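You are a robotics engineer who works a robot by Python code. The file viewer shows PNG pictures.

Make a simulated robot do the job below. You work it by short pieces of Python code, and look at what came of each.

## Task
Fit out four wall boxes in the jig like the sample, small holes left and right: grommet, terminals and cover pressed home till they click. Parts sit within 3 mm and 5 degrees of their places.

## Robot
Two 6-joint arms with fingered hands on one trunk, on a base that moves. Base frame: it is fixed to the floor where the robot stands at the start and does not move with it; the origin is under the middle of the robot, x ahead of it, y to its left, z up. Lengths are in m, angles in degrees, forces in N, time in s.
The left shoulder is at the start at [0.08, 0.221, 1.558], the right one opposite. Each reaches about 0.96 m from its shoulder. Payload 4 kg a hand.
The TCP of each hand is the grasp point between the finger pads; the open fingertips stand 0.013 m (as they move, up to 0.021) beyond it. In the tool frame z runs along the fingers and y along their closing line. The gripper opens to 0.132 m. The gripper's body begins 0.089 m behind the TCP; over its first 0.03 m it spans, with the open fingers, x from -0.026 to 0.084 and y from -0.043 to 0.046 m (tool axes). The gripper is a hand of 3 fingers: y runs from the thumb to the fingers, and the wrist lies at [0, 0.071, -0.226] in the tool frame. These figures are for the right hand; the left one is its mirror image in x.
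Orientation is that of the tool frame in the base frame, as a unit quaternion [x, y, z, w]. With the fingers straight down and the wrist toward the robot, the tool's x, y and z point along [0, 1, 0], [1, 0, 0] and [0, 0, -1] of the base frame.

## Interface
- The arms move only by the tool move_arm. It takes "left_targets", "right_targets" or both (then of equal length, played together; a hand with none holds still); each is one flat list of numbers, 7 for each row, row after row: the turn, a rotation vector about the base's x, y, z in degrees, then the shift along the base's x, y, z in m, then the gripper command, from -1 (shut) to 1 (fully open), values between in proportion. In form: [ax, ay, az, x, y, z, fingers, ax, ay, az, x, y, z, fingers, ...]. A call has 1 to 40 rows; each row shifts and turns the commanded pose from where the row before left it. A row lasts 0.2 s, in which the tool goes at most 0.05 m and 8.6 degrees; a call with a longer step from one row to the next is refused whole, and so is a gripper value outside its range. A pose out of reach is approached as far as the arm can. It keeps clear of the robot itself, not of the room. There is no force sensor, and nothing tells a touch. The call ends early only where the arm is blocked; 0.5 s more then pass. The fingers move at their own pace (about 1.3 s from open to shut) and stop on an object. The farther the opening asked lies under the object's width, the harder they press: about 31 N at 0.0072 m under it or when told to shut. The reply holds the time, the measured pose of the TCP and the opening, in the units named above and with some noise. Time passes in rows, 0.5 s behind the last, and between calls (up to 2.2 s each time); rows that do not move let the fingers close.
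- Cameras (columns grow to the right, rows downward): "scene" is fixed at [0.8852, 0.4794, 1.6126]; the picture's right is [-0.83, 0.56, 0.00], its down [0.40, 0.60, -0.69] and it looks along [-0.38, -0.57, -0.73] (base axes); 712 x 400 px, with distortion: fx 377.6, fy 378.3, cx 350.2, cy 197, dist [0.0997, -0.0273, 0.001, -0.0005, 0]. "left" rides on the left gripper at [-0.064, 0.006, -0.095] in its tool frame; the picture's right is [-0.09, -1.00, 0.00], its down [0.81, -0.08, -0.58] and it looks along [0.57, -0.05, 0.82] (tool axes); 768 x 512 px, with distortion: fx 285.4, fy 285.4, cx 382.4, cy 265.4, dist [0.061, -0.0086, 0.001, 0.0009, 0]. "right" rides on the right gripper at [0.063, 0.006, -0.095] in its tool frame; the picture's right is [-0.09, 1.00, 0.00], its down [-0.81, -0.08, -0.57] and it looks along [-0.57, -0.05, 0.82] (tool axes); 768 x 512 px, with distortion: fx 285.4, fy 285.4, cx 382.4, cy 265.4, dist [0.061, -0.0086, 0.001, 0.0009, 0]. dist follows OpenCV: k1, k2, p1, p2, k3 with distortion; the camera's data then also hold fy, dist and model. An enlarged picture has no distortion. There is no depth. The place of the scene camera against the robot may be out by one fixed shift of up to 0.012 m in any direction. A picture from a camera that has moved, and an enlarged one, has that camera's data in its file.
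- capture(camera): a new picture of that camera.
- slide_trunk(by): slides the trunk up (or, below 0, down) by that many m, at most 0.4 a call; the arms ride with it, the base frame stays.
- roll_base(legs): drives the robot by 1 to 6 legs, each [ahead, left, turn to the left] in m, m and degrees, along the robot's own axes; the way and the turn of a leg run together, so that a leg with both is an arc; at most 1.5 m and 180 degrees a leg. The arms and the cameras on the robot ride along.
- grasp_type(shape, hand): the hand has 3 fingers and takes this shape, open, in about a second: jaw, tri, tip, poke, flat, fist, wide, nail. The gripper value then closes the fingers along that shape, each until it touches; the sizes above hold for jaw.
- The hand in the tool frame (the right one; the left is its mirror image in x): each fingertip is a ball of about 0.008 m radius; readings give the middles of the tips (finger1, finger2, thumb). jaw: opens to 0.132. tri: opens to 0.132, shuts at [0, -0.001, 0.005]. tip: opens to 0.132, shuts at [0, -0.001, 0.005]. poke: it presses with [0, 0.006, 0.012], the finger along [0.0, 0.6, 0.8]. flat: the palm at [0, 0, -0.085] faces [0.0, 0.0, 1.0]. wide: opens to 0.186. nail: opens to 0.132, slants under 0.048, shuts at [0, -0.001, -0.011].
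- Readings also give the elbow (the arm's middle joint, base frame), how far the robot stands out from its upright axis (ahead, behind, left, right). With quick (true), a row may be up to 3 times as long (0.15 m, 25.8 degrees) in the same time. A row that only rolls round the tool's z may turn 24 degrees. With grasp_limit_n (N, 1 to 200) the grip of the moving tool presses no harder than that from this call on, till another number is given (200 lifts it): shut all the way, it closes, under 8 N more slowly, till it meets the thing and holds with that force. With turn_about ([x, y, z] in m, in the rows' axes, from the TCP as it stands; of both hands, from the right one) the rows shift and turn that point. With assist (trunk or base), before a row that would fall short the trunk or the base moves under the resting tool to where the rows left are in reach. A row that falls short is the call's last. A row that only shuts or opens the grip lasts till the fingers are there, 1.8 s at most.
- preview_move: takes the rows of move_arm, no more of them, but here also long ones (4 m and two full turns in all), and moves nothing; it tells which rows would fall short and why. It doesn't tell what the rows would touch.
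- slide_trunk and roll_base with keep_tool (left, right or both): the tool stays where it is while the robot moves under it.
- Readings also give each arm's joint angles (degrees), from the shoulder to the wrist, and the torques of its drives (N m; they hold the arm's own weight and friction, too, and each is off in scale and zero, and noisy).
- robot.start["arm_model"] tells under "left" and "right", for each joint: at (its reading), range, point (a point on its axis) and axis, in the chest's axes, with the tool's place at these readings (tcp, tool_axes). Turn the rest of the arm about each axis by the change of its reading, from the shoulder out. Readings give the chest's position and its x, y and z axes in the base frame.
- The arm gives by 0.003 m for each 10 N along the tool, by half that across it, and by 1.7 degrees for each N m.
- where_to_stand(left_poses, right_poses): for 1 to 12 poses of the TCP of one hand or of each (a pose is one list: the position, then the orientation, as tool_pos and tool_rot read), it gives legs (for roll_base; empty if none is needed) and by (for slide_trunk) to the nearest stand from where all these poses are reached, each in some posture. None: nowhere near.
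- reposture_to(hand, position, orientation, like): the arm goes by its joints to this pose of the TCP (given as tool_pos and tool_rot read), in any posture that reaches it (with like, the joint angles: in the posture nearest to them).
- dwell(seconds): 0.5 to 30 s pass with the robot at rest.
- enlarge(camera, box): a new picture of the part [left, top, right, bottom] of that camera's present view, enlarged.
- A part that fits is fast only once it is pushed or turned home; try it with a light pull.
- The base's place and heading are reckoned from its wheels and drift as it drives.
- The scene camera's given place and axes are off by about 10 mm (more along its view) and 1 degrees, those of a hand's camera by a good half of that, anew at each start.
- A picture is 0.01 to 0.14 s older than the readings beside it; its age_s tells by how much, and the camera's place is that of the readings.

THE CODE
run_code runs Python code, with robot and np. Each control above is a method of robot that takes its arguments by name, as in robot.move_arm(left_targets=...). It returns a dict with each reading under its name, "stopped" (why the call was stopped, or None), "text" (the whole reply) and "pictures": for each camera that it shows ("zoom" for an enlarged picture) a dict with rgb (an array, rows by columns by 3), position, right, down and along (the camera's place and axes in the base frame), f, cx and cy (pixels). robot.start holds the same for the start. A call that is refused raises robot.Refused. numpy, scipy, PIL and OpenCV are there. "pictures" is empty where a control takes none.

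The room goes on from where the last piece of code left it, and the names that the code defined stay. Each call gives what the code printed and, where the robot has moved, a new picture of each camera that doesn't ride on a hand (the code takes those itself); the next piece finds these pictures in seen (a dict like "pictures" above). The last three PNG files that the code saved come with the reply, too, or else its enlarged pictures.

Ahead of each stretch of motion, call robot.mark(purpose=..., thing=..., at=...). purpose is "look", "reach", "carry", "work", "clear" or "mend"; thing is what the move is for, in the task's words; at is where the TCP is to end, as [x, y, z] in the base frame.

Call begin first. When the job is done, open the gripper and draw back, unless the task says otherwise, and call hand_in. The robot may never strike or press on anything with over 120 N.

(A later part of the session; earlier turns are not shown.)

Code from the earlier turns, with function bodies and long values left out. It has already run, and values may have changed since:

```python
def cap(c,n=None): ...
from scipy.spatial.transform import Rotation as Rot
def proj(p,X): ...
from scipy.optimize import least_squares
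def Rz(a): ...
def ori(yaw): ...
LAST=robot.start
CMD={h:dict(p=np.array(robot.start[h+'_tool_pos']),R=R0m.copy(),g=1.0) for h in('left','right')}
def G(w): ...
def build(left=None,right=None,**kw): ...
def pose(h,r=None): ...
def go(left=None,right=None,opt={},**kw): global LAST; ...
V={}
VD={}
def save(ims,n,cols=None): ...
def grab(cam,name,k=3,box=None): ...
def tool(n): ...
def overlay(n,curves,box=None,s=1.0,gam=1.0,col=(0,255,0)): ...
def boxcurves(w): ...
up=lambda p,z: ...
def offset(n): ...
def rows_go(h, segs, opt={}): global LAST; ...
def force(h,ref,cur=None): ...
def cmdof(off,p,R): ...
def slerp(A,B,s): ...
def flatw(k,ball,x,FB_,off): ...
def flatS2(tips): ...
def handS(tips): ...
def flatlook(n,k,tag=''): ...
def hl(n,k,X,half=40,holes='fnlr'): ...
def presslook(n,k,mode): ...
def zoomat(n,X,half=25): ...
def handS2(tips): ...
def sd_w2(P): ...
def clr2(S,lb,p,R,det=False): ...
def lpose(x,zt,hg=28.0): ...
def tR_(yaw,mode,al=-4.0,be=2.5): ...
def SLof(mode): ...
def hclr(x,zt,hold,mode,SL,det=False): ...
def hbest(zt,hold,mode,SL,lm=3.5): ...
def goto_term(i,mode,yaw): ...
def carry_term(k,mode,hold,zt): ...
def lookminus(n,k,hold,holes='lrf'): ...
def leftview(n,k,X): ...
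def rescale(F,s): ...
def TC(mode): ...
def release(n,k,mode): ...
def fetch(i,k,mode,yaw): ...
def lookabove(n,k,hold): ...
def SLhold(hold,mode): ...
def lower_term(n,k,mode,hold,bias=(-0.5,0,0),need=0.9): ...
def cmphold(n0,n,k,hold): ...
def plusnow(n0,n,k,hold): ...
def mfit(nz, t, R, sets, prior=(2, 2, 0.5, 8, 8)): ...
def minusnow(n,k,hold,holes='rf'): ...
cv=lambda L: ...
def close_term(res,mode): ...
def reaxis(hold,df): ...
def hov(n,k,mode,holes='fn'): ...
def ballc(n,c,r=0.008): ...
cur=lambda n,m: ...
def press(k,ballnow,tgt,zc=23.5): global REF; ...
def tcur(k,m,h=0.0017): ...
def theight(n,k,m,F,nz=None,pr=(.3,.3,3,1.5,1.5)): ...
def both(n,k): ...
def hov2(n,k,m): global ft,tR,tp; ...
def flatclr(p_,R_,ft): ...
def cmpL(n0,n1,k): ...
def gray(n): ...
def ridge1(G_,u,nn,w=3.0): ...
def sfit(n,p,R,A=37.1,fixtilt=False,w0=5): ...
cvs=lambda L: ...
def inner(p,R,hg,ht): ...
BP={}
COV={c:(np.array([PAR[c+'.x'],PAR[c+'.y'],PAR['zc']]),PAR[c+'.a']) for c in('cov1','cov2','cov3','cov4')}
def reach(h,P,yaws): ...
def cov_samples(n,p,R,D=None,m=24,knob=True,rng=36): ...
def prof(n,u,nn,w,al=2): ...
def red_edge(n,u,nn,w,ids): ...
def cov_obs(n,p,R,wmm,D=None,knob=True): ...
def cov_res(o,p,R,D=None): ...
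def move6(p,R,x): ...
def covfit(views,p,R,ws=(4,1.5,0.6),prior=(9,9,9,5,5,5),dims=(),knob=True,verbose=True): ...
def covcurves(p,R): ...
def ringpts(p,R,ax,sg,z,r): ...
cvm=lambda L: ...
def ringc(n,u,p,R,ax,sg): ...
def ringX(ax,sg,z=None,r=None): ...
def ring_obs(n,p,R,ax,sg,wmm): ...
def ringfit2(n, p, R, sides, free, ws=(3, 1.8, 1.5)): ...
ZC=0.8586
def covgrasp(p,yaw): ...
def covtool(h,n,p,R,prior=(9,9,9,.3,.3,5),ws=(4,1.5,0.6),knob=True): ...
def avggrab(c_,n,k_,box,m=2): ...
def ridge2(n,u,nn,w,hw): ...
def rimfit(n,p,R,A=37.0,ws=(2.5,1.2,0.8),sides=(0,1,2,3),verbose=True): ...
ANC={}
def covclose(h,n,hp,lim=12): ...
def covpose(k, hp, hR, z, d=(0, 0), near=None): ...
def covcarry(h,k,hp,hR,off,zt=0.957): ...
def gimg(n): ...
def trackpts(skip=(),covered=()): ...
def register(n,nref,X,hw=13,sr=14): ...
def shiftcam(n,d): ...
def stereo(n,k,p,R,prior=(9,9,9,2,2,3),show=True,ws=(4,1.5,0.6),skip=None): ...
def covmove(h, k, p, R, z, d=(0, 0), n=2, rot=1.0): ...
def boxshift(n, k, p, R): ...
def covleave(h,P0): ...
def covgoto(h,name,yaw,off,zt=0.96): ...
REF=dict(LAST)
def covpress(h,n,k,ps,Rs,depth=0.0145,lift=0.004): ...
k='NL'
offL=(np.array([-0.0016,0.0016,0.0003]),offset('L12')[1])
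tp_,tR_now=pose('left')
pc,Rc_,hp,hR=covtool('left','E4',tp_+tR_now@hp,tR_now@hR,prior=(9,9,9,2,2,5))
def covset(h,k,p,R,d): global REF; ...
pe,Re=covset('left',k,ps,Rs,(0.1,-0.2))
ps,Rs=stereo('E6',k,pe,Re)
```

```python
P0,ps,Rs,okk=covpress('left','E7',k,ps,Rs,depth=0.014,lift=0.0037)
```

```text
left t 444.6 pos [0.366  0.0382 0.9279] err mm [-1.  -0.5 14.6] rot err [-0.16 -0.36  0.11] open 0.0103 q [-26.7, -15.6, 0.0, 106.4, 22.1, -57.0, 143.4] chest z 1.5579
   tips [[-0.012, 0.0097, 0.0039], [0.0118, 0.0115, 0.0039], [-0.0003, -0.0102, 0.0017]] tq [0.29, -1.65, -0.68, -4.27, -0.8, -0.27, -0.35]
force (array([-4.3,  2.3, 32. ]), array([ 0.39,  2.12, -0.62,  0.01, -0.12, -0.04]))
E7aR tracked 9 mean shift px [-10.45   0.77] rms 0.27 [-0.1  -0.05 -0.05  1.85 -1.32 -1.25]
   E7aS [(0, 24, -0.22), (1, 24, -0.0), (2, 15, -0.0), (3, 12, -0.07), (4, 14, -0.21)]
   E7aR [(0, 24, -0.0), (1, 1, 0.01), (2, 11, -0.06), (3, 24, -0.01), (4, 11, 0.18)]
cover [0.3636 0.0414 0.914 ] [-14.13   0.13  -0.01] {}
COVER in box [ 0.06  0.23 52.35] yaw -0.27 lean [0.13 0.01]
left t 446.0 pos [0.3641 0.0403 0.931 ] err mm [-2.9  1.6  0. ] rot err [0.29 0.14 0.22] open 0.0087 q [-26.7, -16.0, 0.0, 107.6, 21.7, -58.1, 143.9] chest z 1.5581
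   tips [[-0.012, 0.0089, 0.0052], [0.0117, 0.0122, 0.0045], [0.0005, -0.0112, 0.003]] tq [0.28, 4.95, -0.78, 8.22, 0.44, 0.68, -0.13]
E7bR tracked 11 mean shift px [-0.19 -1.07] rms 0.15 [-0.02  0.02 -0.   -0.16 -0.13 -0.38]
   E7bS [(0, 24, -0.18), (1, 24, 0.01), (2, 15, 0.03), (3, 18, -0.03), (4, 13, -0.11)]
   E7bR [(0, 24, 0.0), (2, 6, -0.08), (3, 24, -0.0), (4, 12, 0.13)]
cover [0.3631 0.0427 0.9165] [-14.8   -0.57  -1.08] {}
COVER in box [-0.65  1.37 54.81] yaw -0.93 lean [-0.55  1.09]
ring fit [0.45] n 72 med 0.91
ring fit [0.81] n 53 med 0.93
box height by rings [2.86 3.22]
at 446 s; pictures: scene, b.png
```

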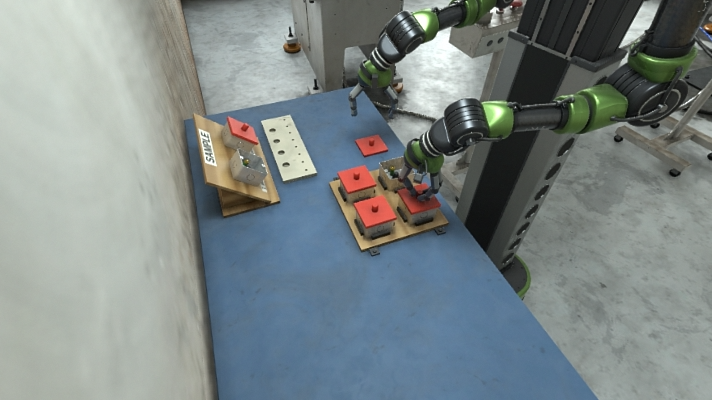

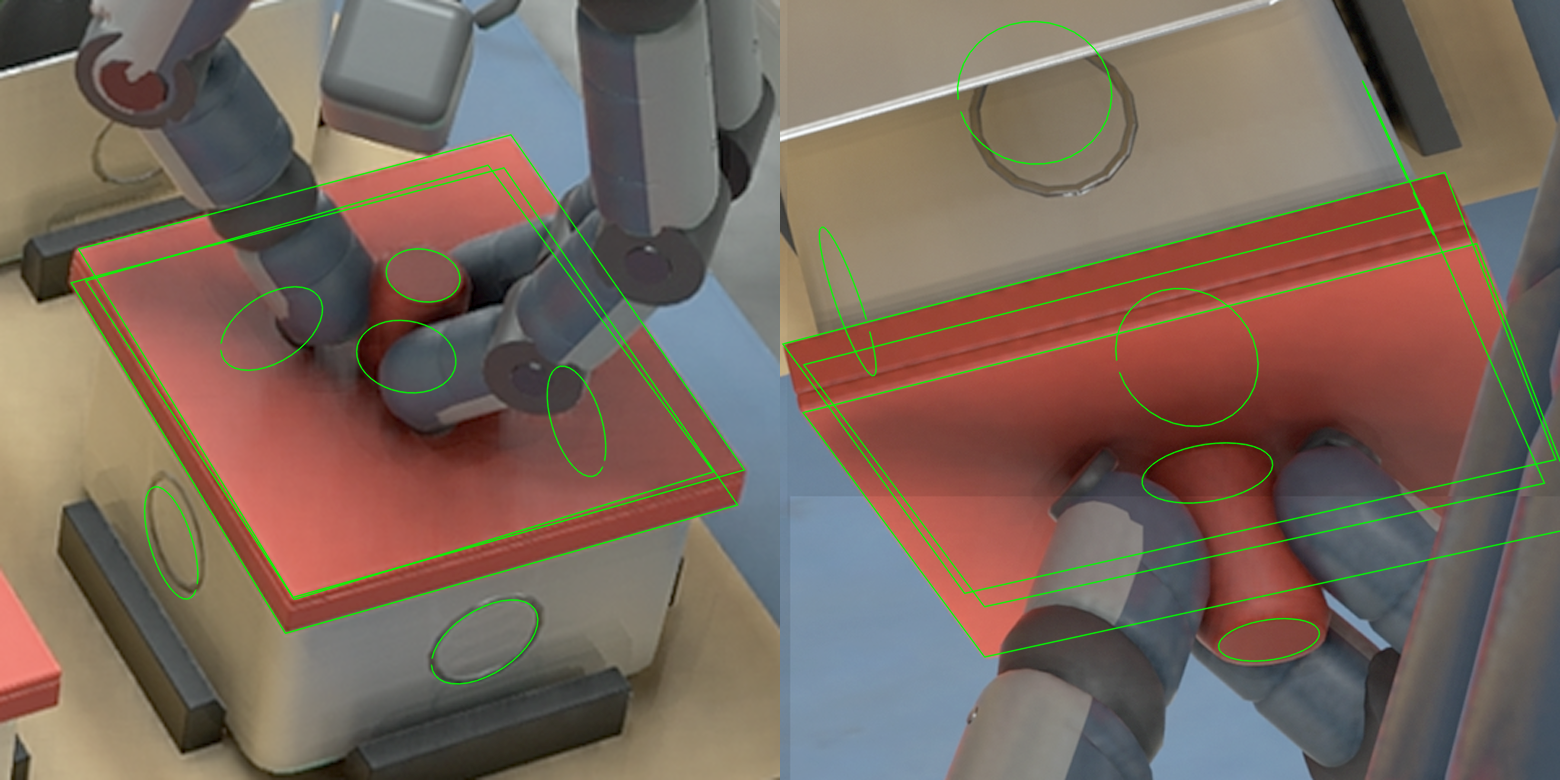

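```python
cap('right');grab('right','F1',3,[215,60,555,330]);p4,R4=covfit(['F1'],up(COV['cov4'][0],ZC),Rz(COV['cov4'][1]),prior=(9,9,9,.3,.3,5));offR=offset('F1');print((offR[0]*1000).round(1),Rot.from_matrix(offR[1]).as_rotvec(degrees=True).round(2))
covleave('left',P0+BP[k][1]@np.array([0.0,-0.0003,0.0003]))
KT=np.array([0,0.0022,0.0145]);pg,Rg=cmdof(offR,*covgrasp(p4,143));cl=CMD['left'];pl=np.array([0.41,0.235,0.985])
WL=[(up(cl['p'],0.955),None,None,0.025),(up(cl['p']+0.25*(pl-cl['p']),0.98),slerp(cl['R'],ori(155),0.2),G(0.06)),(pl,ori(155),G(0.10))]
WR=[(pg+[0,0,0.04],Rg,G(0.04),0.02),(pg+[0,0,0.014],None,G(0.036),0.013)]
a,end,n_=build(WL,WR);r=robot.preview_move(**a);print(n_,r['text'][:100])
if r['text'].startswith('every row'):
    robot.mark(purpose='reach',thing='cover',at=pg.tolist());go(WL,WR)
    pc,Rc_,hp,hR=covtool('right','F2',p4,R4)
```

```text
F1 [(0, 24, -0.01), (1, 24, 0.01), (2, 24, -0.01), (3, 24, 0.01), (4, 18, -0.03)]
cover [ 0.2881 -0.2535  0.8581] [-14.45   0.02  -0.09] {}
[-0.1  3.6  1.4] [ 0.11 -0.24  0.02]
left t 448.0 pos [0.3641 0.0404 0.9284] err mm [-2.9  2.   1.1] rot err [0.29 0.14 0.11] open 0.0267 q [-26.8, -16.0, 0.0, 106.9, 21.8, -57.5, 143.7] chest z 1.558
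   tips [[-0.0117, 0.0108, 0.0001], [0.0113, 0.0144, 0.001], [0.0004, -0.0103, -0.0029]] tq [-0.35, 4.1, -0.91, 7.54, 0.25, 0.72, -0.06]
9 every row is in reach
left fingertips at the last pose, as now bent (base frame): [[0.404, 0.251, 0.
left t 451.0 pos [0.4069 0.2367 0.9848] err mm [-3.1  1.7 -0.2] rot err [-0.12  0.19  0.25] open 0.1022 q [9.8, -17.4, 0.0, 117.5, 23.3, -67.4, 142.7] chest z 1.5581
right t 451.0 pos [ 0.2892 -0.2529  0.8858] err mm [-0.8  5.5  0.7] rot err [-0.2  -0.14 -0.  ] open 0.0367 q [-4.2, -33.1, 0.0, 110.6, -33.5, -50.6, -123.5] chest z 1.5581
   F2 [(0, 16, -0.01), (1, 15, 0.01), (2, 15, -0.0), (3, 21, 0.0), (4, 18, -0.05)]
cover [ 0.2876 -0.2527  0.8576] [-14.44   0.03  -0.05] {}
cover in tool [ 0.34  2.46 27.56] axis [ 0.19 -0.06] yaw -112.55
at 451 s; pictures: scene, a.png
```

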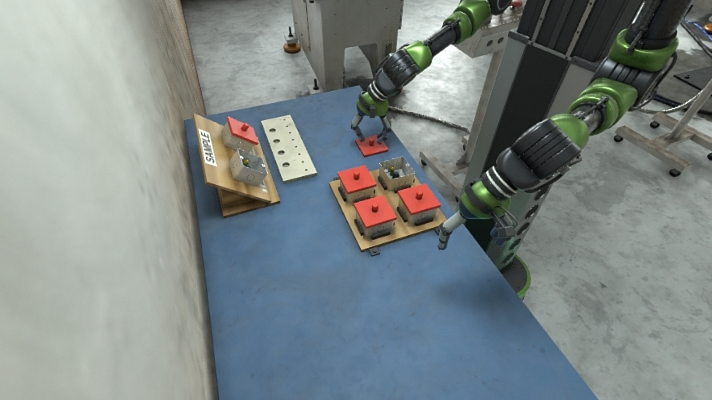

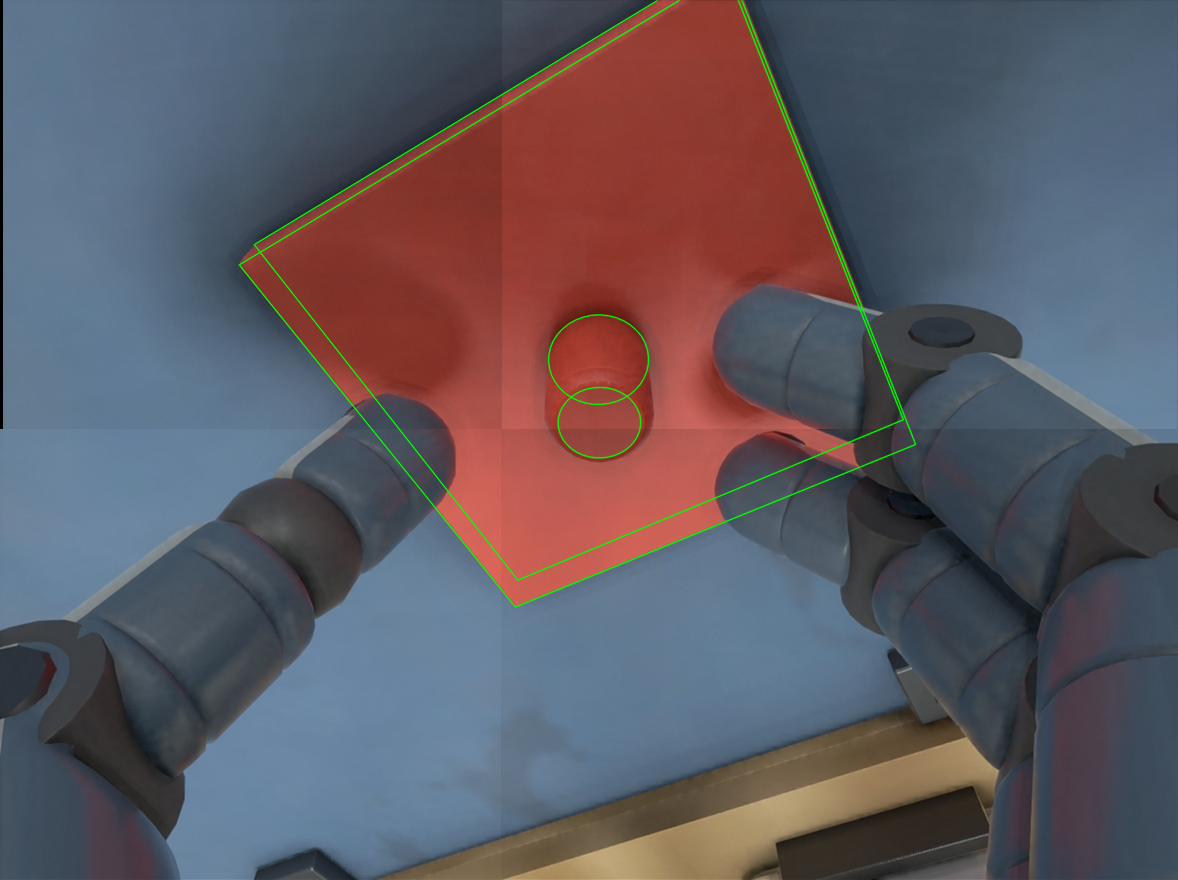

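```python
b0=cap('left');ub=np.array([proj(b0,BP[kk][0]+[0,0,0.05])[0] for kk in BP]);print(ub.round())
bxL=[ub[:,0].min()-55,ub[:,1].min()-50,ub[:,0].max()+55,min(511,ub[:,1].max()+45)];grab('left','J1L',6,bxL);print(V['J1L']['rgb'].shape)
avggrab('scene','J1',6,[325,150,450,250])
k='NR';pS_,RS_=rimfit('J1',*BP[k]);pL_,RL_=rimfit('J1L',pS_,RS_,ws=(4,2,1,0.8));BP[k]=(pS_,Rot.from_matrix([RS_,RL_]).mean().as_matrix());ANC0=dict(ANC);ANC={kk:pL_-pS_ for kk in BP};print(ANC[k]*1000)
SIDE=dict(h='left',ref='J1L',box=bxL,covered=['FL','FR','NL'],refcov=['FL','FR','NL'])
save(overlay('J1L',boxcurves((pL_,RL_))[3:6],box=np.array([0,0,9999,9999]),s=.8,gam=.7),'a.png')
pN,RN=covfit(['J1'],BP['NL'][0]+[0,0,0.0523],BP['NL'][1],prior=(9,9,.05,.5,.5,3));print((BP['NL'][1].T@(pN-BP['NL'][0])*1000).round(2))
```

```text
[[531. 380.]
 [512. 441.]
 [407. 384.]
 [412. 444.]]
(966, 1448, 3)
J1 moved [ 0.33  0.35  0.43 -0.07] [(16, 0.04), (16, -0.04), (16, -0.04), (16, 0.05)] yaw -14.01
J1L moved [-1.5   1.26  0.35  0.04] [(16, -0.02), (16, -0.04), (16, 0.01), (16, 0.06)] yaw -13.98
[-1.4972  1.2597  0.3521]
   J1 [(0, 24, -0.07), (1, 24, -0.02), (2, 24, -0.04), (3, 15, -0.05), (4, 17, -0.28)]
cover [0.3626 0.0425 0.914 ] [-15.18   0.48  -0.02] {}
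[-1.11  1.   52.31]
at 451 s; pictures: a.png
```

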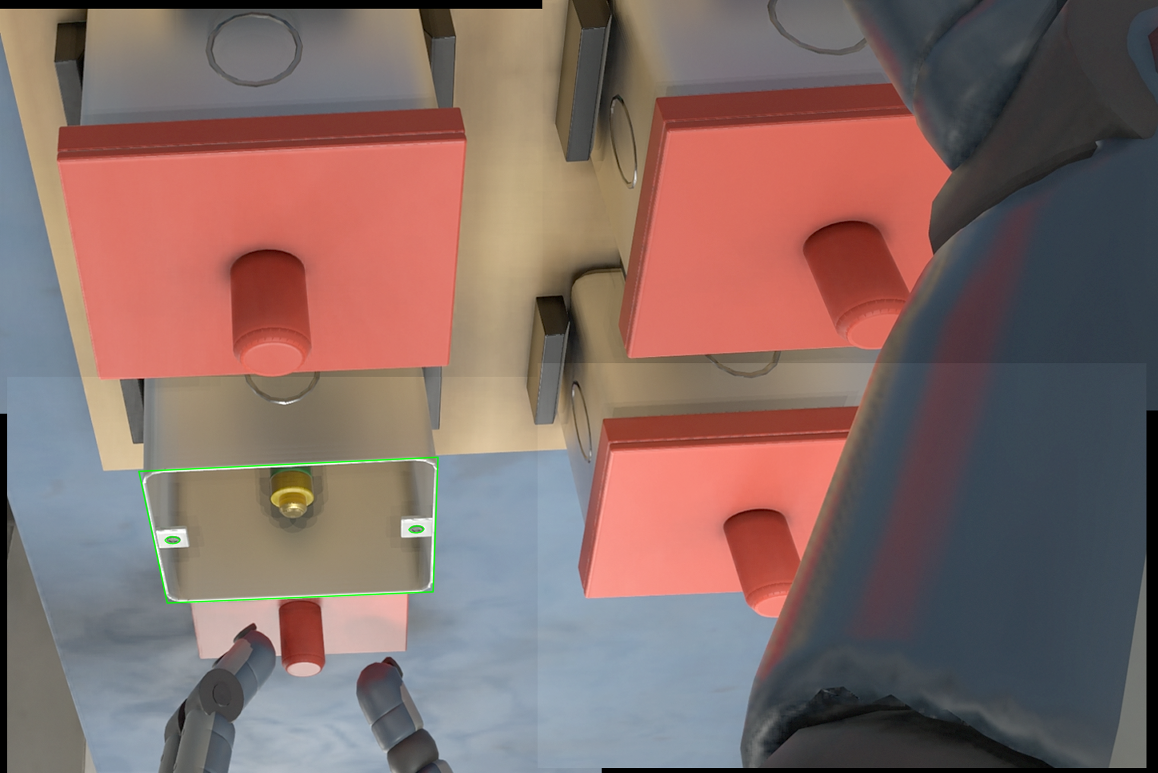

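```python
V['J1La']=dict(V['J1L']);shiftcam('J1La',-ANC['NR'])
for kk in('NL','FL','FR'):
    p_,R_=covfit(['J1','J1La'],BP[kk][0]+[0,0,0.0523],BP[kk][1],prior=(9,9,9,2,2,3));print(kk,(BP[kk][1].T@(p_-BP[kk][0])*1000).round(2))
covclose('right','F2',hp)
pc,Rc_,hp,hR=covtool('right','F3',pc,Rc_,prior=(9,9,9,2,2,5))
```

```text
J1 [(0, 24, 0.01), (1, 24, 0.01), (2, 24, -0.25), (3, 13, -0.1), (4, 17, -0.22)]
   J1La [(0, 24, 0.01), (1, 24, -0.02), (2, 24, 0.03), (3, 24, 0.01), (4, 16, -0.02)]
cover [0.3632 0.0429 0.9146] [-15.14   0.09   0.01] {}
NL [-0.63  1.54 52.97]
   J1 [(0, 24, -0.23), (1, 24, -0.11), (2, 24, -0.03), (3, 9, -0.14), (4, 17, -0.26)]
   J1La [(1, 14, 0.02), (2, 24, -0.01), (3, 18, 0.0), (4, 11, -0.54)]
cover [0.4791 0.0123 0.9143] [-13.92   0.13  -0.01] {}
FL [-0.59  0.44 52.78]
   J1 [(0, 24, -0.26), (1, 24, -0.11), (2, 24, -0.02), (3, 24, -0.03), (4, 15, -0.11)]
   J1La [(1, 19, 0.03), (2, 24, -0.02), (3, 13, 0.0), (4, 9, -0.11)]
cover [ 0.4497 -0.1066  0.9143] [-14.01   0.1   -0.04] {}
FR [-0.04  1.81 52.73]
right t 453.0 pos [ 0.2892 -0.2522  0.8722] err mm [-0.3  6.3  0.1] rot err [-0.2  -0.14 -0.  ] open 0.009 q [-4.3, -32.4, 0.0, 107.9, -34.5, -48.9, -122.0] chest z 1.5581
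   tips [[0.0126, 0.0126, 0.0045], [-0.0119, 0.0104, 0.0043], [0.0004, -0.0107, 0.0032]] tq [0.72, -1.09, -0.2, 7.03, -0.34, 0.21, 0.04]
   F3 [(0, 16, -0.0), (1, 12, 0.0), (2, 15, -0.0), (3, 22, -0.0), (4, 13, -0.06)]
cover [ 0.2867 -0.2515  0.8584] [-13.93  -0.26  -0.09] {}
cover in tool [ 0.64  3.83 13.73] axis [0.31 0.25] yaw -113.06
at 453 s; pictures: scene, a.png
```

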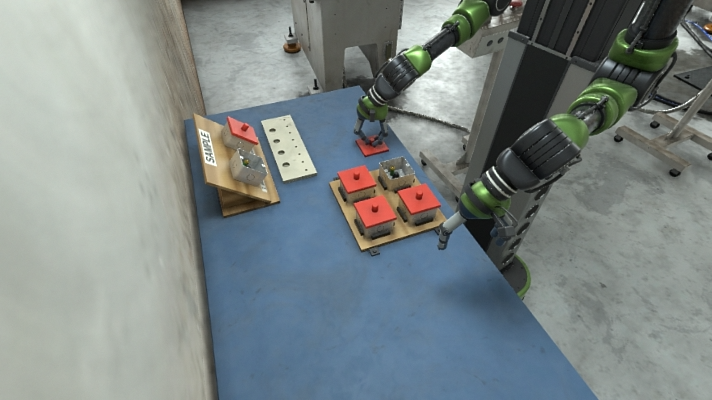

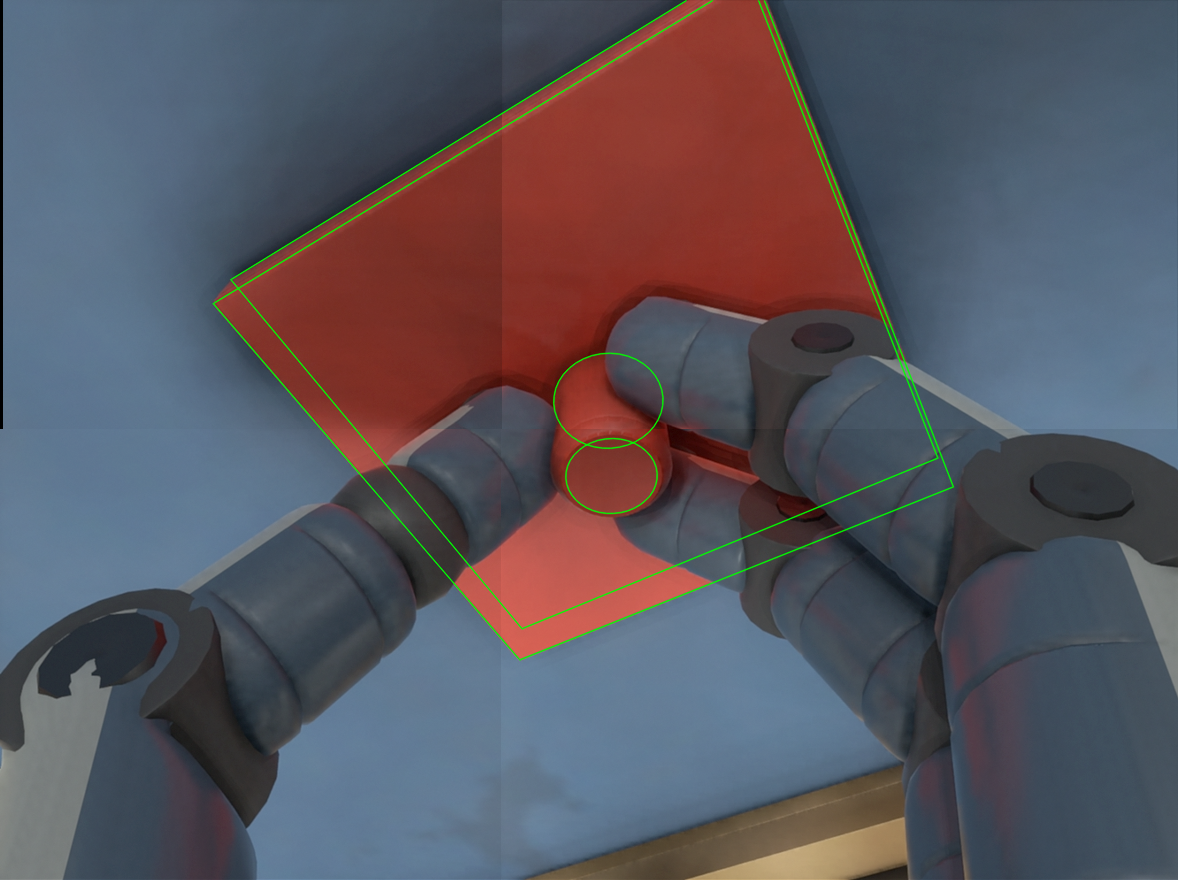

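```python
k='NR';offR=(np.array([0.0009,0.0036,0.0008]),offset('F3')[1])
j=covcarry('right',k,hp,hR,offR,zt=0.96)
tp_,tR_now=pose('right');pc,Rc_,hp,hR=covtool('right','F4',tp_+tR_now@hp,tR_now@hR,prior=(9,9,9,2,2,5))
ps,Rs=stereo('F4',k,pc,Rc_);print('hand camera says',(BP[k][1].T@(pc-BP[k][0])*1000).round(2))
```

```text
11 every row is in reach
right fingertips at the last pose, as now bent (base frame): [[0.319, -0.082, 0.939], [0.334, -0.063, 0.94], [0.344, -0.086, 0.9
right t 455.7 pos [ 0.3358 -0.0796  0.9424] err mm [-0.3  4.5 -0.7] rot err [ 0.12 -0.01  0.07] open 0.0092 q [-42.4, -16.8, 0.0, 110.0, -39.0, -85.8, -100.3] chest z 1.5569
   F4 [(0, 16, 0.0), (1, 12, 0.01), (2, 15, -0.03), (3, 22, 0.0), (4, 13, -0.2)]
cover [ 0.3333 -0.0782  0.9285] [-14.87   0.21   1.22] {}
cover in tool [ 0.41  3.89 13.74] axis [ 1.05 -0.23] yaw -112.12
F4R tracked 8 mean shift px [-1.83  2.24] rms 0.57 [-0.02 -0.02  0.    0.49 -0.41  0.13]
   F4S [(0, 24, -0.13), (1, 24, 0.08), (2, 11, -0.06), (3, 17, 0.02), (4, 14, -0.05)]
   F4R [(0, 24, -0.01), (1, 24, -0.01), (2, 3, -0.19), (3, 2, 0.19), (4, 4, 0.06)]
cover [ 0.335  -0.0774  0.9287] [-14.96   0.12   1.19] {}
COVER in box [ 1.11  1.73 66.52] yaw -0.97 lean [ 0.1  -1.19]
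hand camera says [-0.36  0.49 66.37]
at 456 s; pictures: scene, a.png, b.png
```

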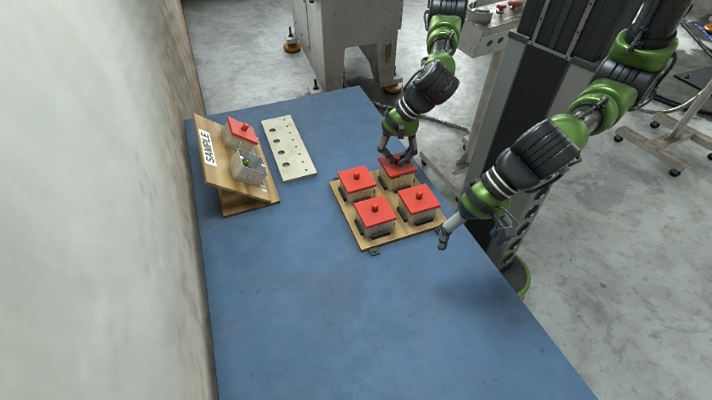

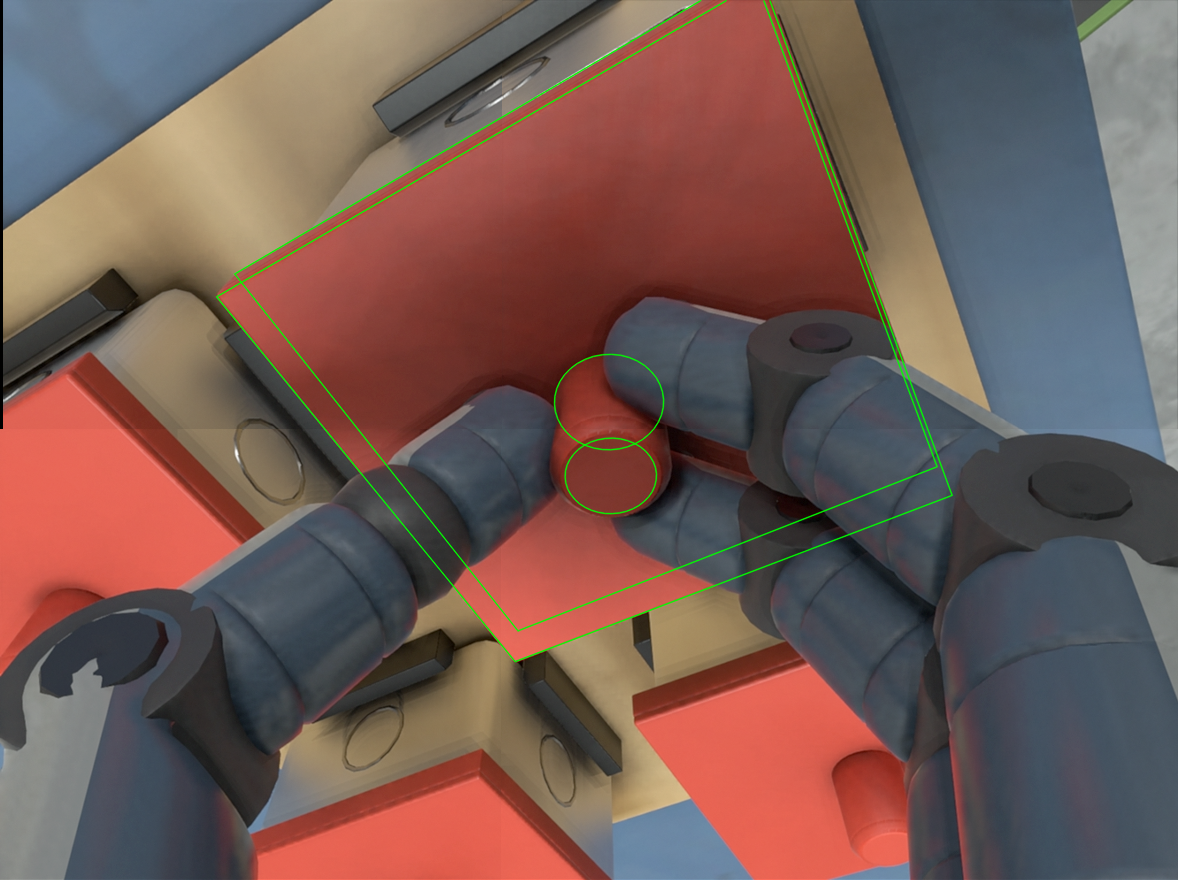

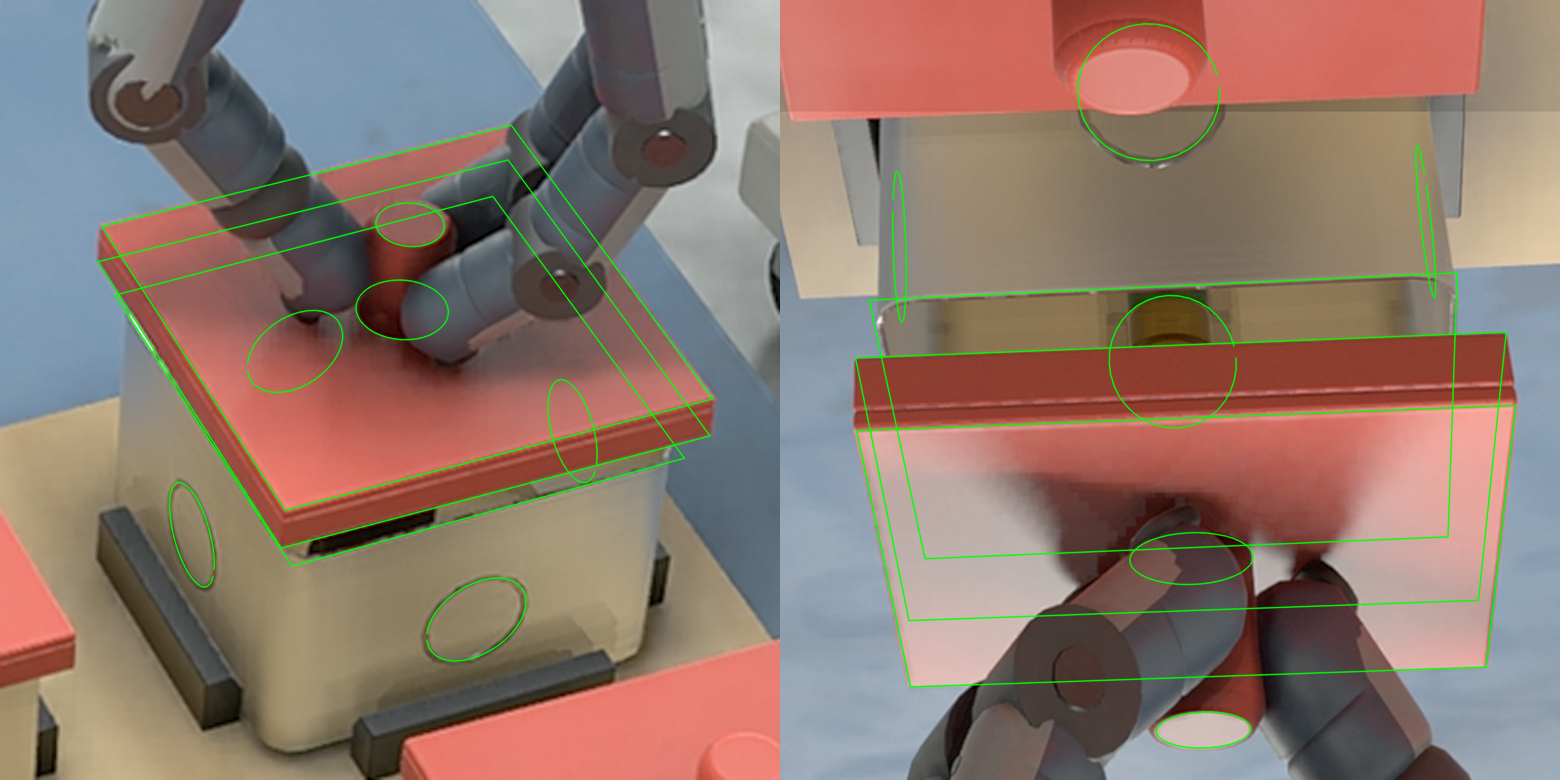

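```python
NB={kk:covfit(['J1','J1La'],BP[kk][0]+[0,0,0.0523],BP[kk][1],prior=(9,9,9,2,2,3),verbose=False) for kk in('NL','FL','FR')}
def handloc(n):
    VD[n]=np.zeros(6);shiftcam(n,[0.0012,0.0014,0.0008]);d0=VD[n].copy();x=np.zeros(6)
    for w in(3,1.2,0.6):
        O=[cov_obs(n,*NB[kk],w,knob=False) for kk in NB];Er,nr,okr=ring_obs(n,*BP['NR'],1,-1,1.5)
        def f(x):
            VD[n]=d0+np.r_[np.radians(x[:3]),x[3:]/1000];r=np.concatenate([cov_res(o,o['p'],o['R'])[o['ok']] for o in O]);s=1.5 if w>2 else 0.6
            return np.r_[np.sign(r)*np.sqrt(np.log1p(r*r/s/s))*s/1.0,x[:3]/0.15,x[3:]/2]
        s=least_squares(f,x);x=s.x;f(x)
    print('camera shift',x.round(2),[[(int(i),int((o['ok']&(o['ids']==i)).sum()),round(float(np.median((cov_res(o,o['p'],o['R'])/o['sc'])[o['ok']&(o['ids']==i)])),2)) for i in range(4) if (o['ok']&(o['ids']==i)).any()] for o in O])
    tp,tR=tool(n);p,R=tp+tR@hp,tR@hR;b,Rb=BP['NR'];print('by the hand camera',(Rb.T@(p-b)*1000).round(2),np.degrees((Rb.T@R)[:2,2]).round(2))
    save(overlay(n,sum([covcurves(*NB[kk])[:2] for kk in NB],[])+boxcurves(BP['NR'])[5:6]+[b+ringX(1,-1)[0]@Rb.T],box=np.array([0,0,9999,9999]),s=1.2,gam=.8),'a.png');return p,R
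ph,Rh=handloc('F4')
```

```text
camera shift [ 0.12  0.04  0.13 -0.75 -0.11 -0.15] [[(0, 21, 0.05), (1, 5, -0.42), (3, 11, -0.04)], [(2, 19, 0.08), (3, 23, -0.0)], [(2, 13, 0.01), (3, 6, 0.09)]]
by the hand camera [ 0.85  1.49 67.11] [ 0.34 -1.17]
at 456 s; pictures: a.png
```

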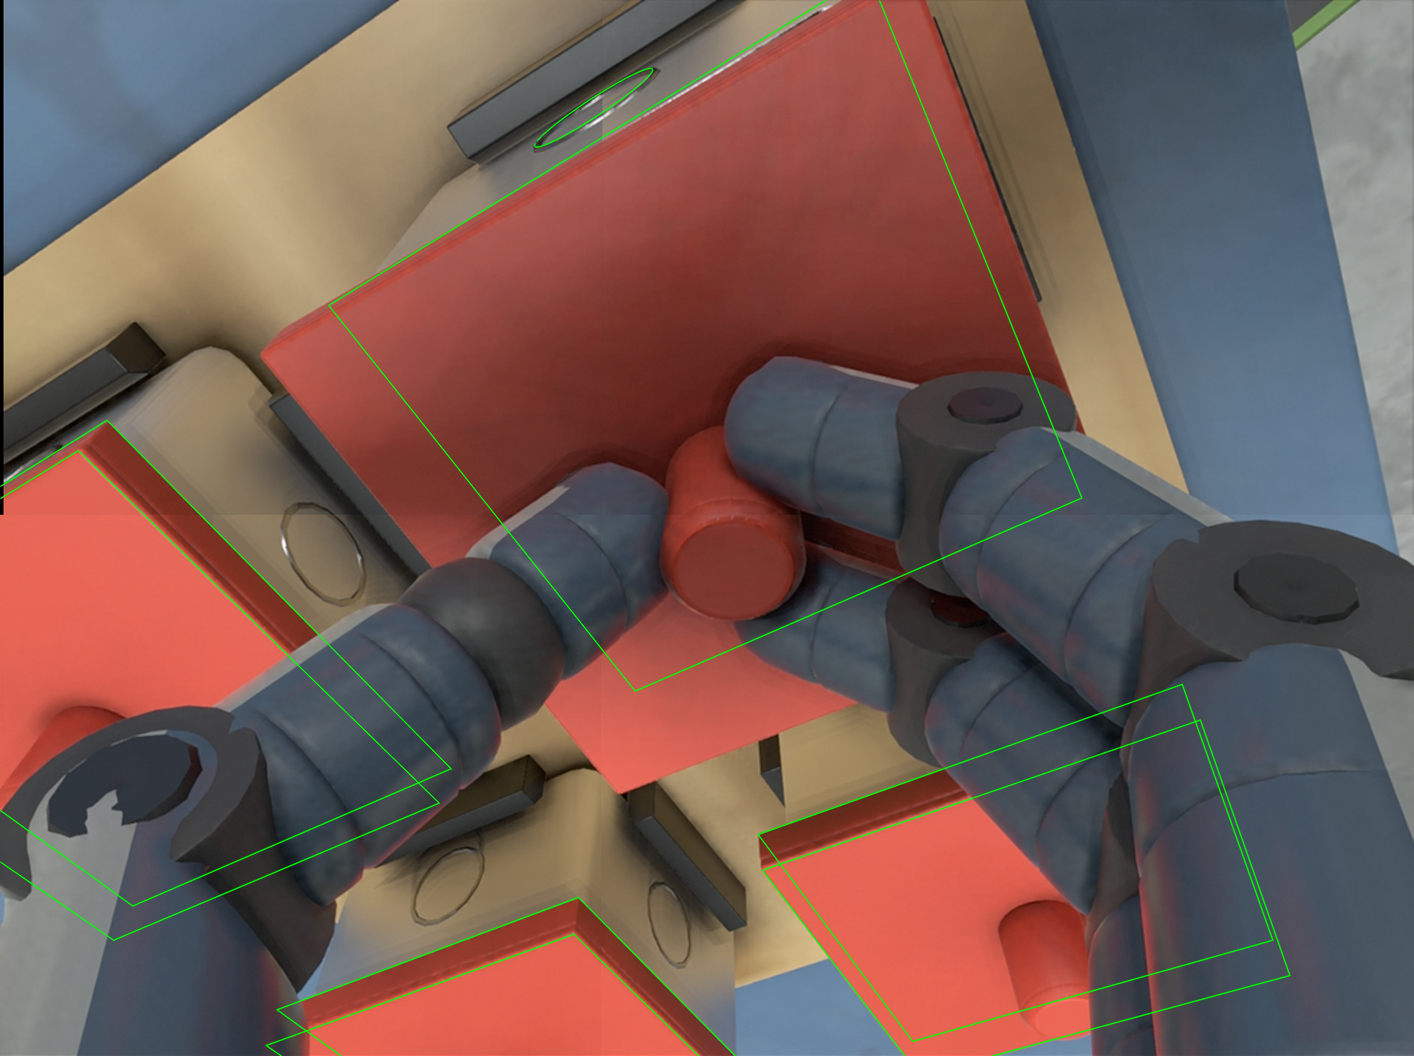

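```python
robot.mark(purpose='carry',thing='cover',at=(CMD['right']['p']-[0,0,0.013]).tolist())
pe,Re=covmove('right',k,0.5*(ps+ph),Rs,60.0,d=(0.15,0.2),rot=0.9)
ps,Rs=stereo('F5',k,pe,Re)
tp_,tR_now=pose('right');pc,Rc_,hp,hR=covtool('right','F5',tp_+tR_now@hp,tR_now@hR,prior=(9,9,9,2,2,5));ph,Rh=handloc('F5')
```

```text
right t 456.9 pos [ 0.3352 -0.0797  0.9364] err mm [0.1 5.3 0.1] rot err [ 0.06 -0.48 -0.28] open 0.0092 q [-43.2, -16.6, 0.0, 108.7, -40.0, -85.5, -99.8] chest z 1.5569
   tips [[0.0126, 0.0126, 0.0045], [-0.0124, 0.0095, 0.0038], [0.0004, -0.0107, 0.0032]] tq [0.5, 3.09, -0.04, 7.55, -0.55, 0.0, 0.06]
F5R tracked 8 mean shift px [-2.   2.2] rms 0.59 [-0.02 -0.    0.01  0.47 -0.46  0.17]
   F5S [(0, 24, -0.09), (1, 24, -0.01), (2, 11, 0.02), (3, 17, 0.01), (4, 11, -0.11)]
   F5R [(0, 24, 0.01), (1, 24, -0.13), (2, 5, -0.24), (3, 3, -0.04), (4, 5, 0.19)]
cover [ 0.3341 -0.0782  0.9224] [-14.35  -0.37   0.22] {}
COVER in box [ 0.42  0.71 60.29] yaw -0.36 lean [-0.37 -0.22]
   F5 [(0, 16, -0.0), (1, 12, 0.01), (2, 15, -0.0), (3, 22, 0.01), (4, 8, -0.54)]
cover [ 0.3327 -0.079   0.9221] [-14.26  -0.28   0.12] {}
cover in tool [ 0.44  3.91 13.68] axis [ 1.01 -0.29] yaw -112.13
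camera shift [ 0.15  0.12  0.18 -0.7  -0.08 -0.66] [[(0, 15, 0.07), (3, 13, -0.04)], [(2, 14, 0.1), (3, 21, -0.0)], [(1, 2, -0.41), (2, 13, 0.0), (3, 5, 0.04)]]
by the hand camera [ 0.09  0.43 61.1 ] [-0.03 -0.08]
at 457 s; pictures: scene, b.png, a.png
```

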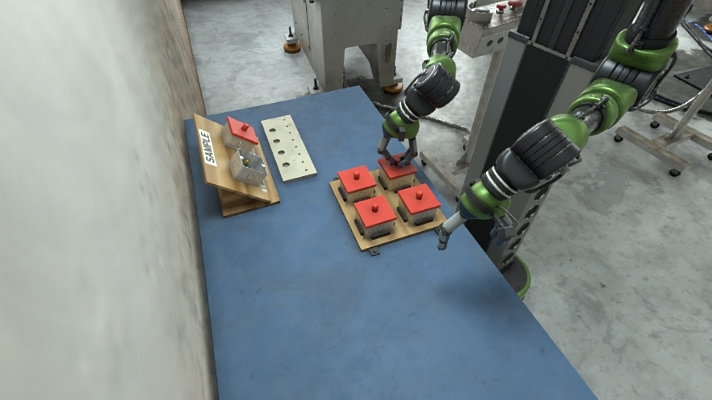

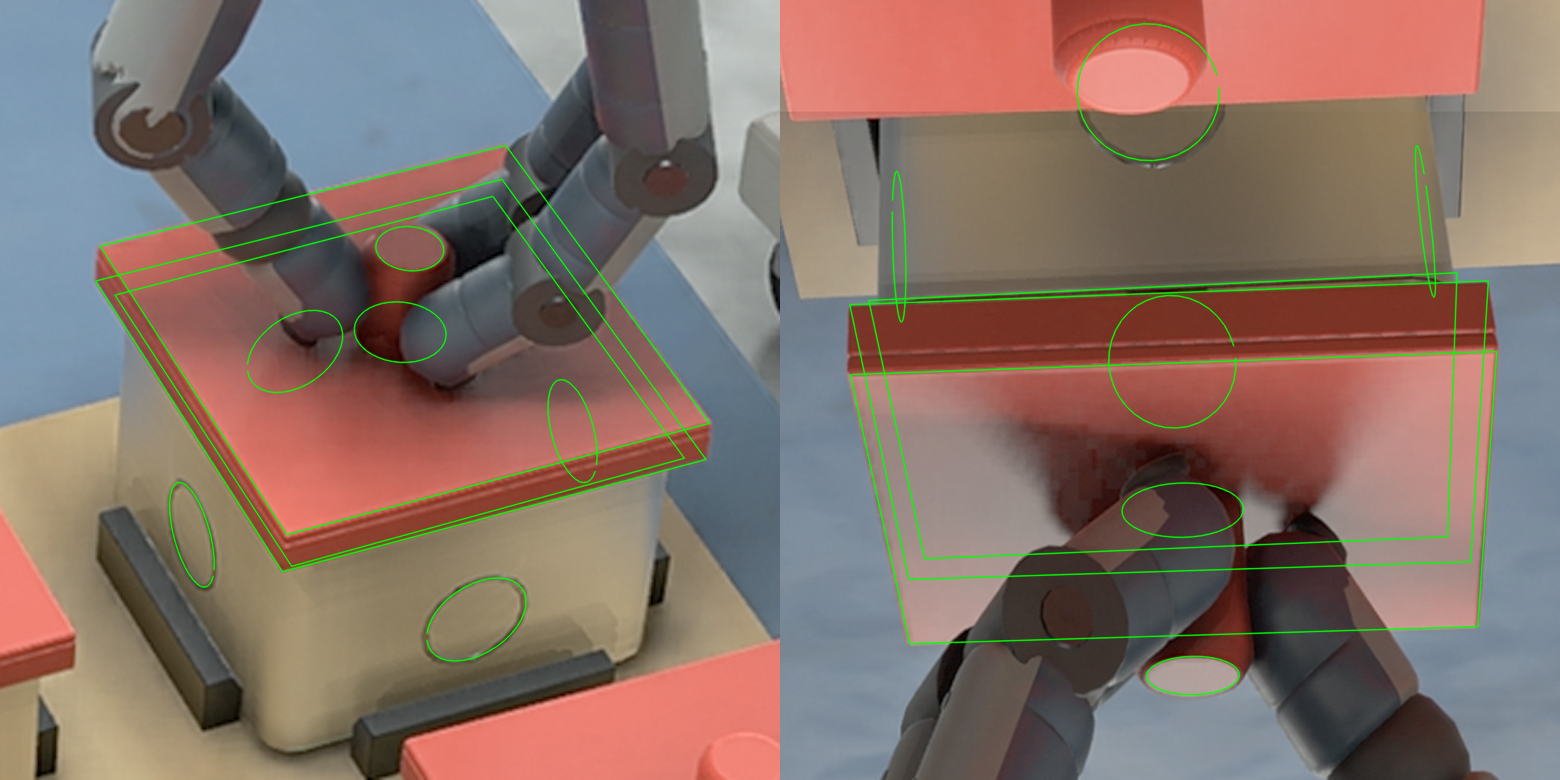

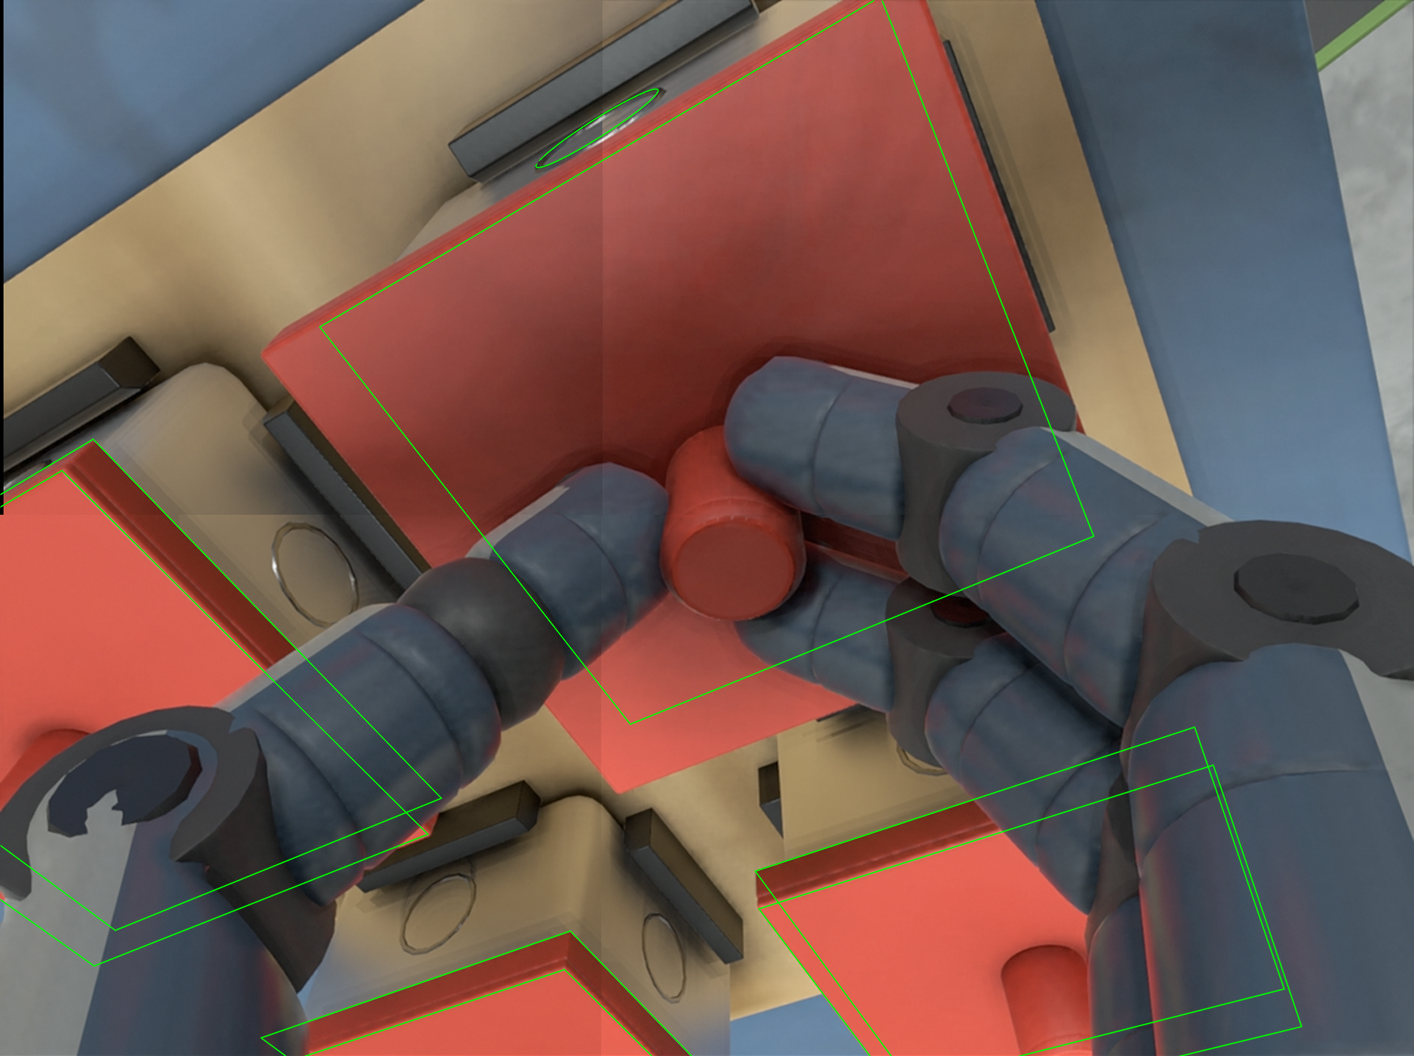

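```python
pe,Re=covset('right',k,0.5*(ps+ph),Rs,(0.05,0.15))
ps,Rs=stereo('F6',k,pe,Re)
```

```text
right t 458.0 pos [ 0.3358 -0.0795  0.9291] err mm [1.  5.9 1.7] rot err [ 0.06 -0.48 -0.28] open 0.0092 q [-43.3, -16.5, 0.0, 107.4, -40.1, -84.7, -99.0] chest z 1.557
   tips [[0.0126, 0.0126, 0.0045], [-0.0124, 0.0095, 0.0038], [0.0004, -0.0107, 0.0032]] tq [0.26, 3.72, -0.21, 6.29, -0.12, 0.3, 0.24]
force (array([-0.8, -1.6,  4. ]), array([ 0.06,  0.7 , -0.29,  0.  , -0.04,  0.01]))
F6R tracked 7 mean shift px [-1.64  0.89] rms 0.77 [-0.07 -0.01  0.01  0.43 -0.3   0.74]
   F6S [(0, 24, -0.23), (1, 24, -0.02), (2, 11, 0.24), (3, 17, 0.01), (4, 12, -0.11)]
   F6R [(0, 24, 0.0), (1, 24, 0.02), (2, 9, -0.07), (3, 3, -0.04), (4, 6, 0.07)]
cover [ 0.3337 -0.0777  0.9158] [-14.18   0.09  -0.05] {}
COVER in box [-0.02  1.05 53.68] yaw -0.18 lean [0.1  0.05]
at 458 s; pictures: scene, b.png
```

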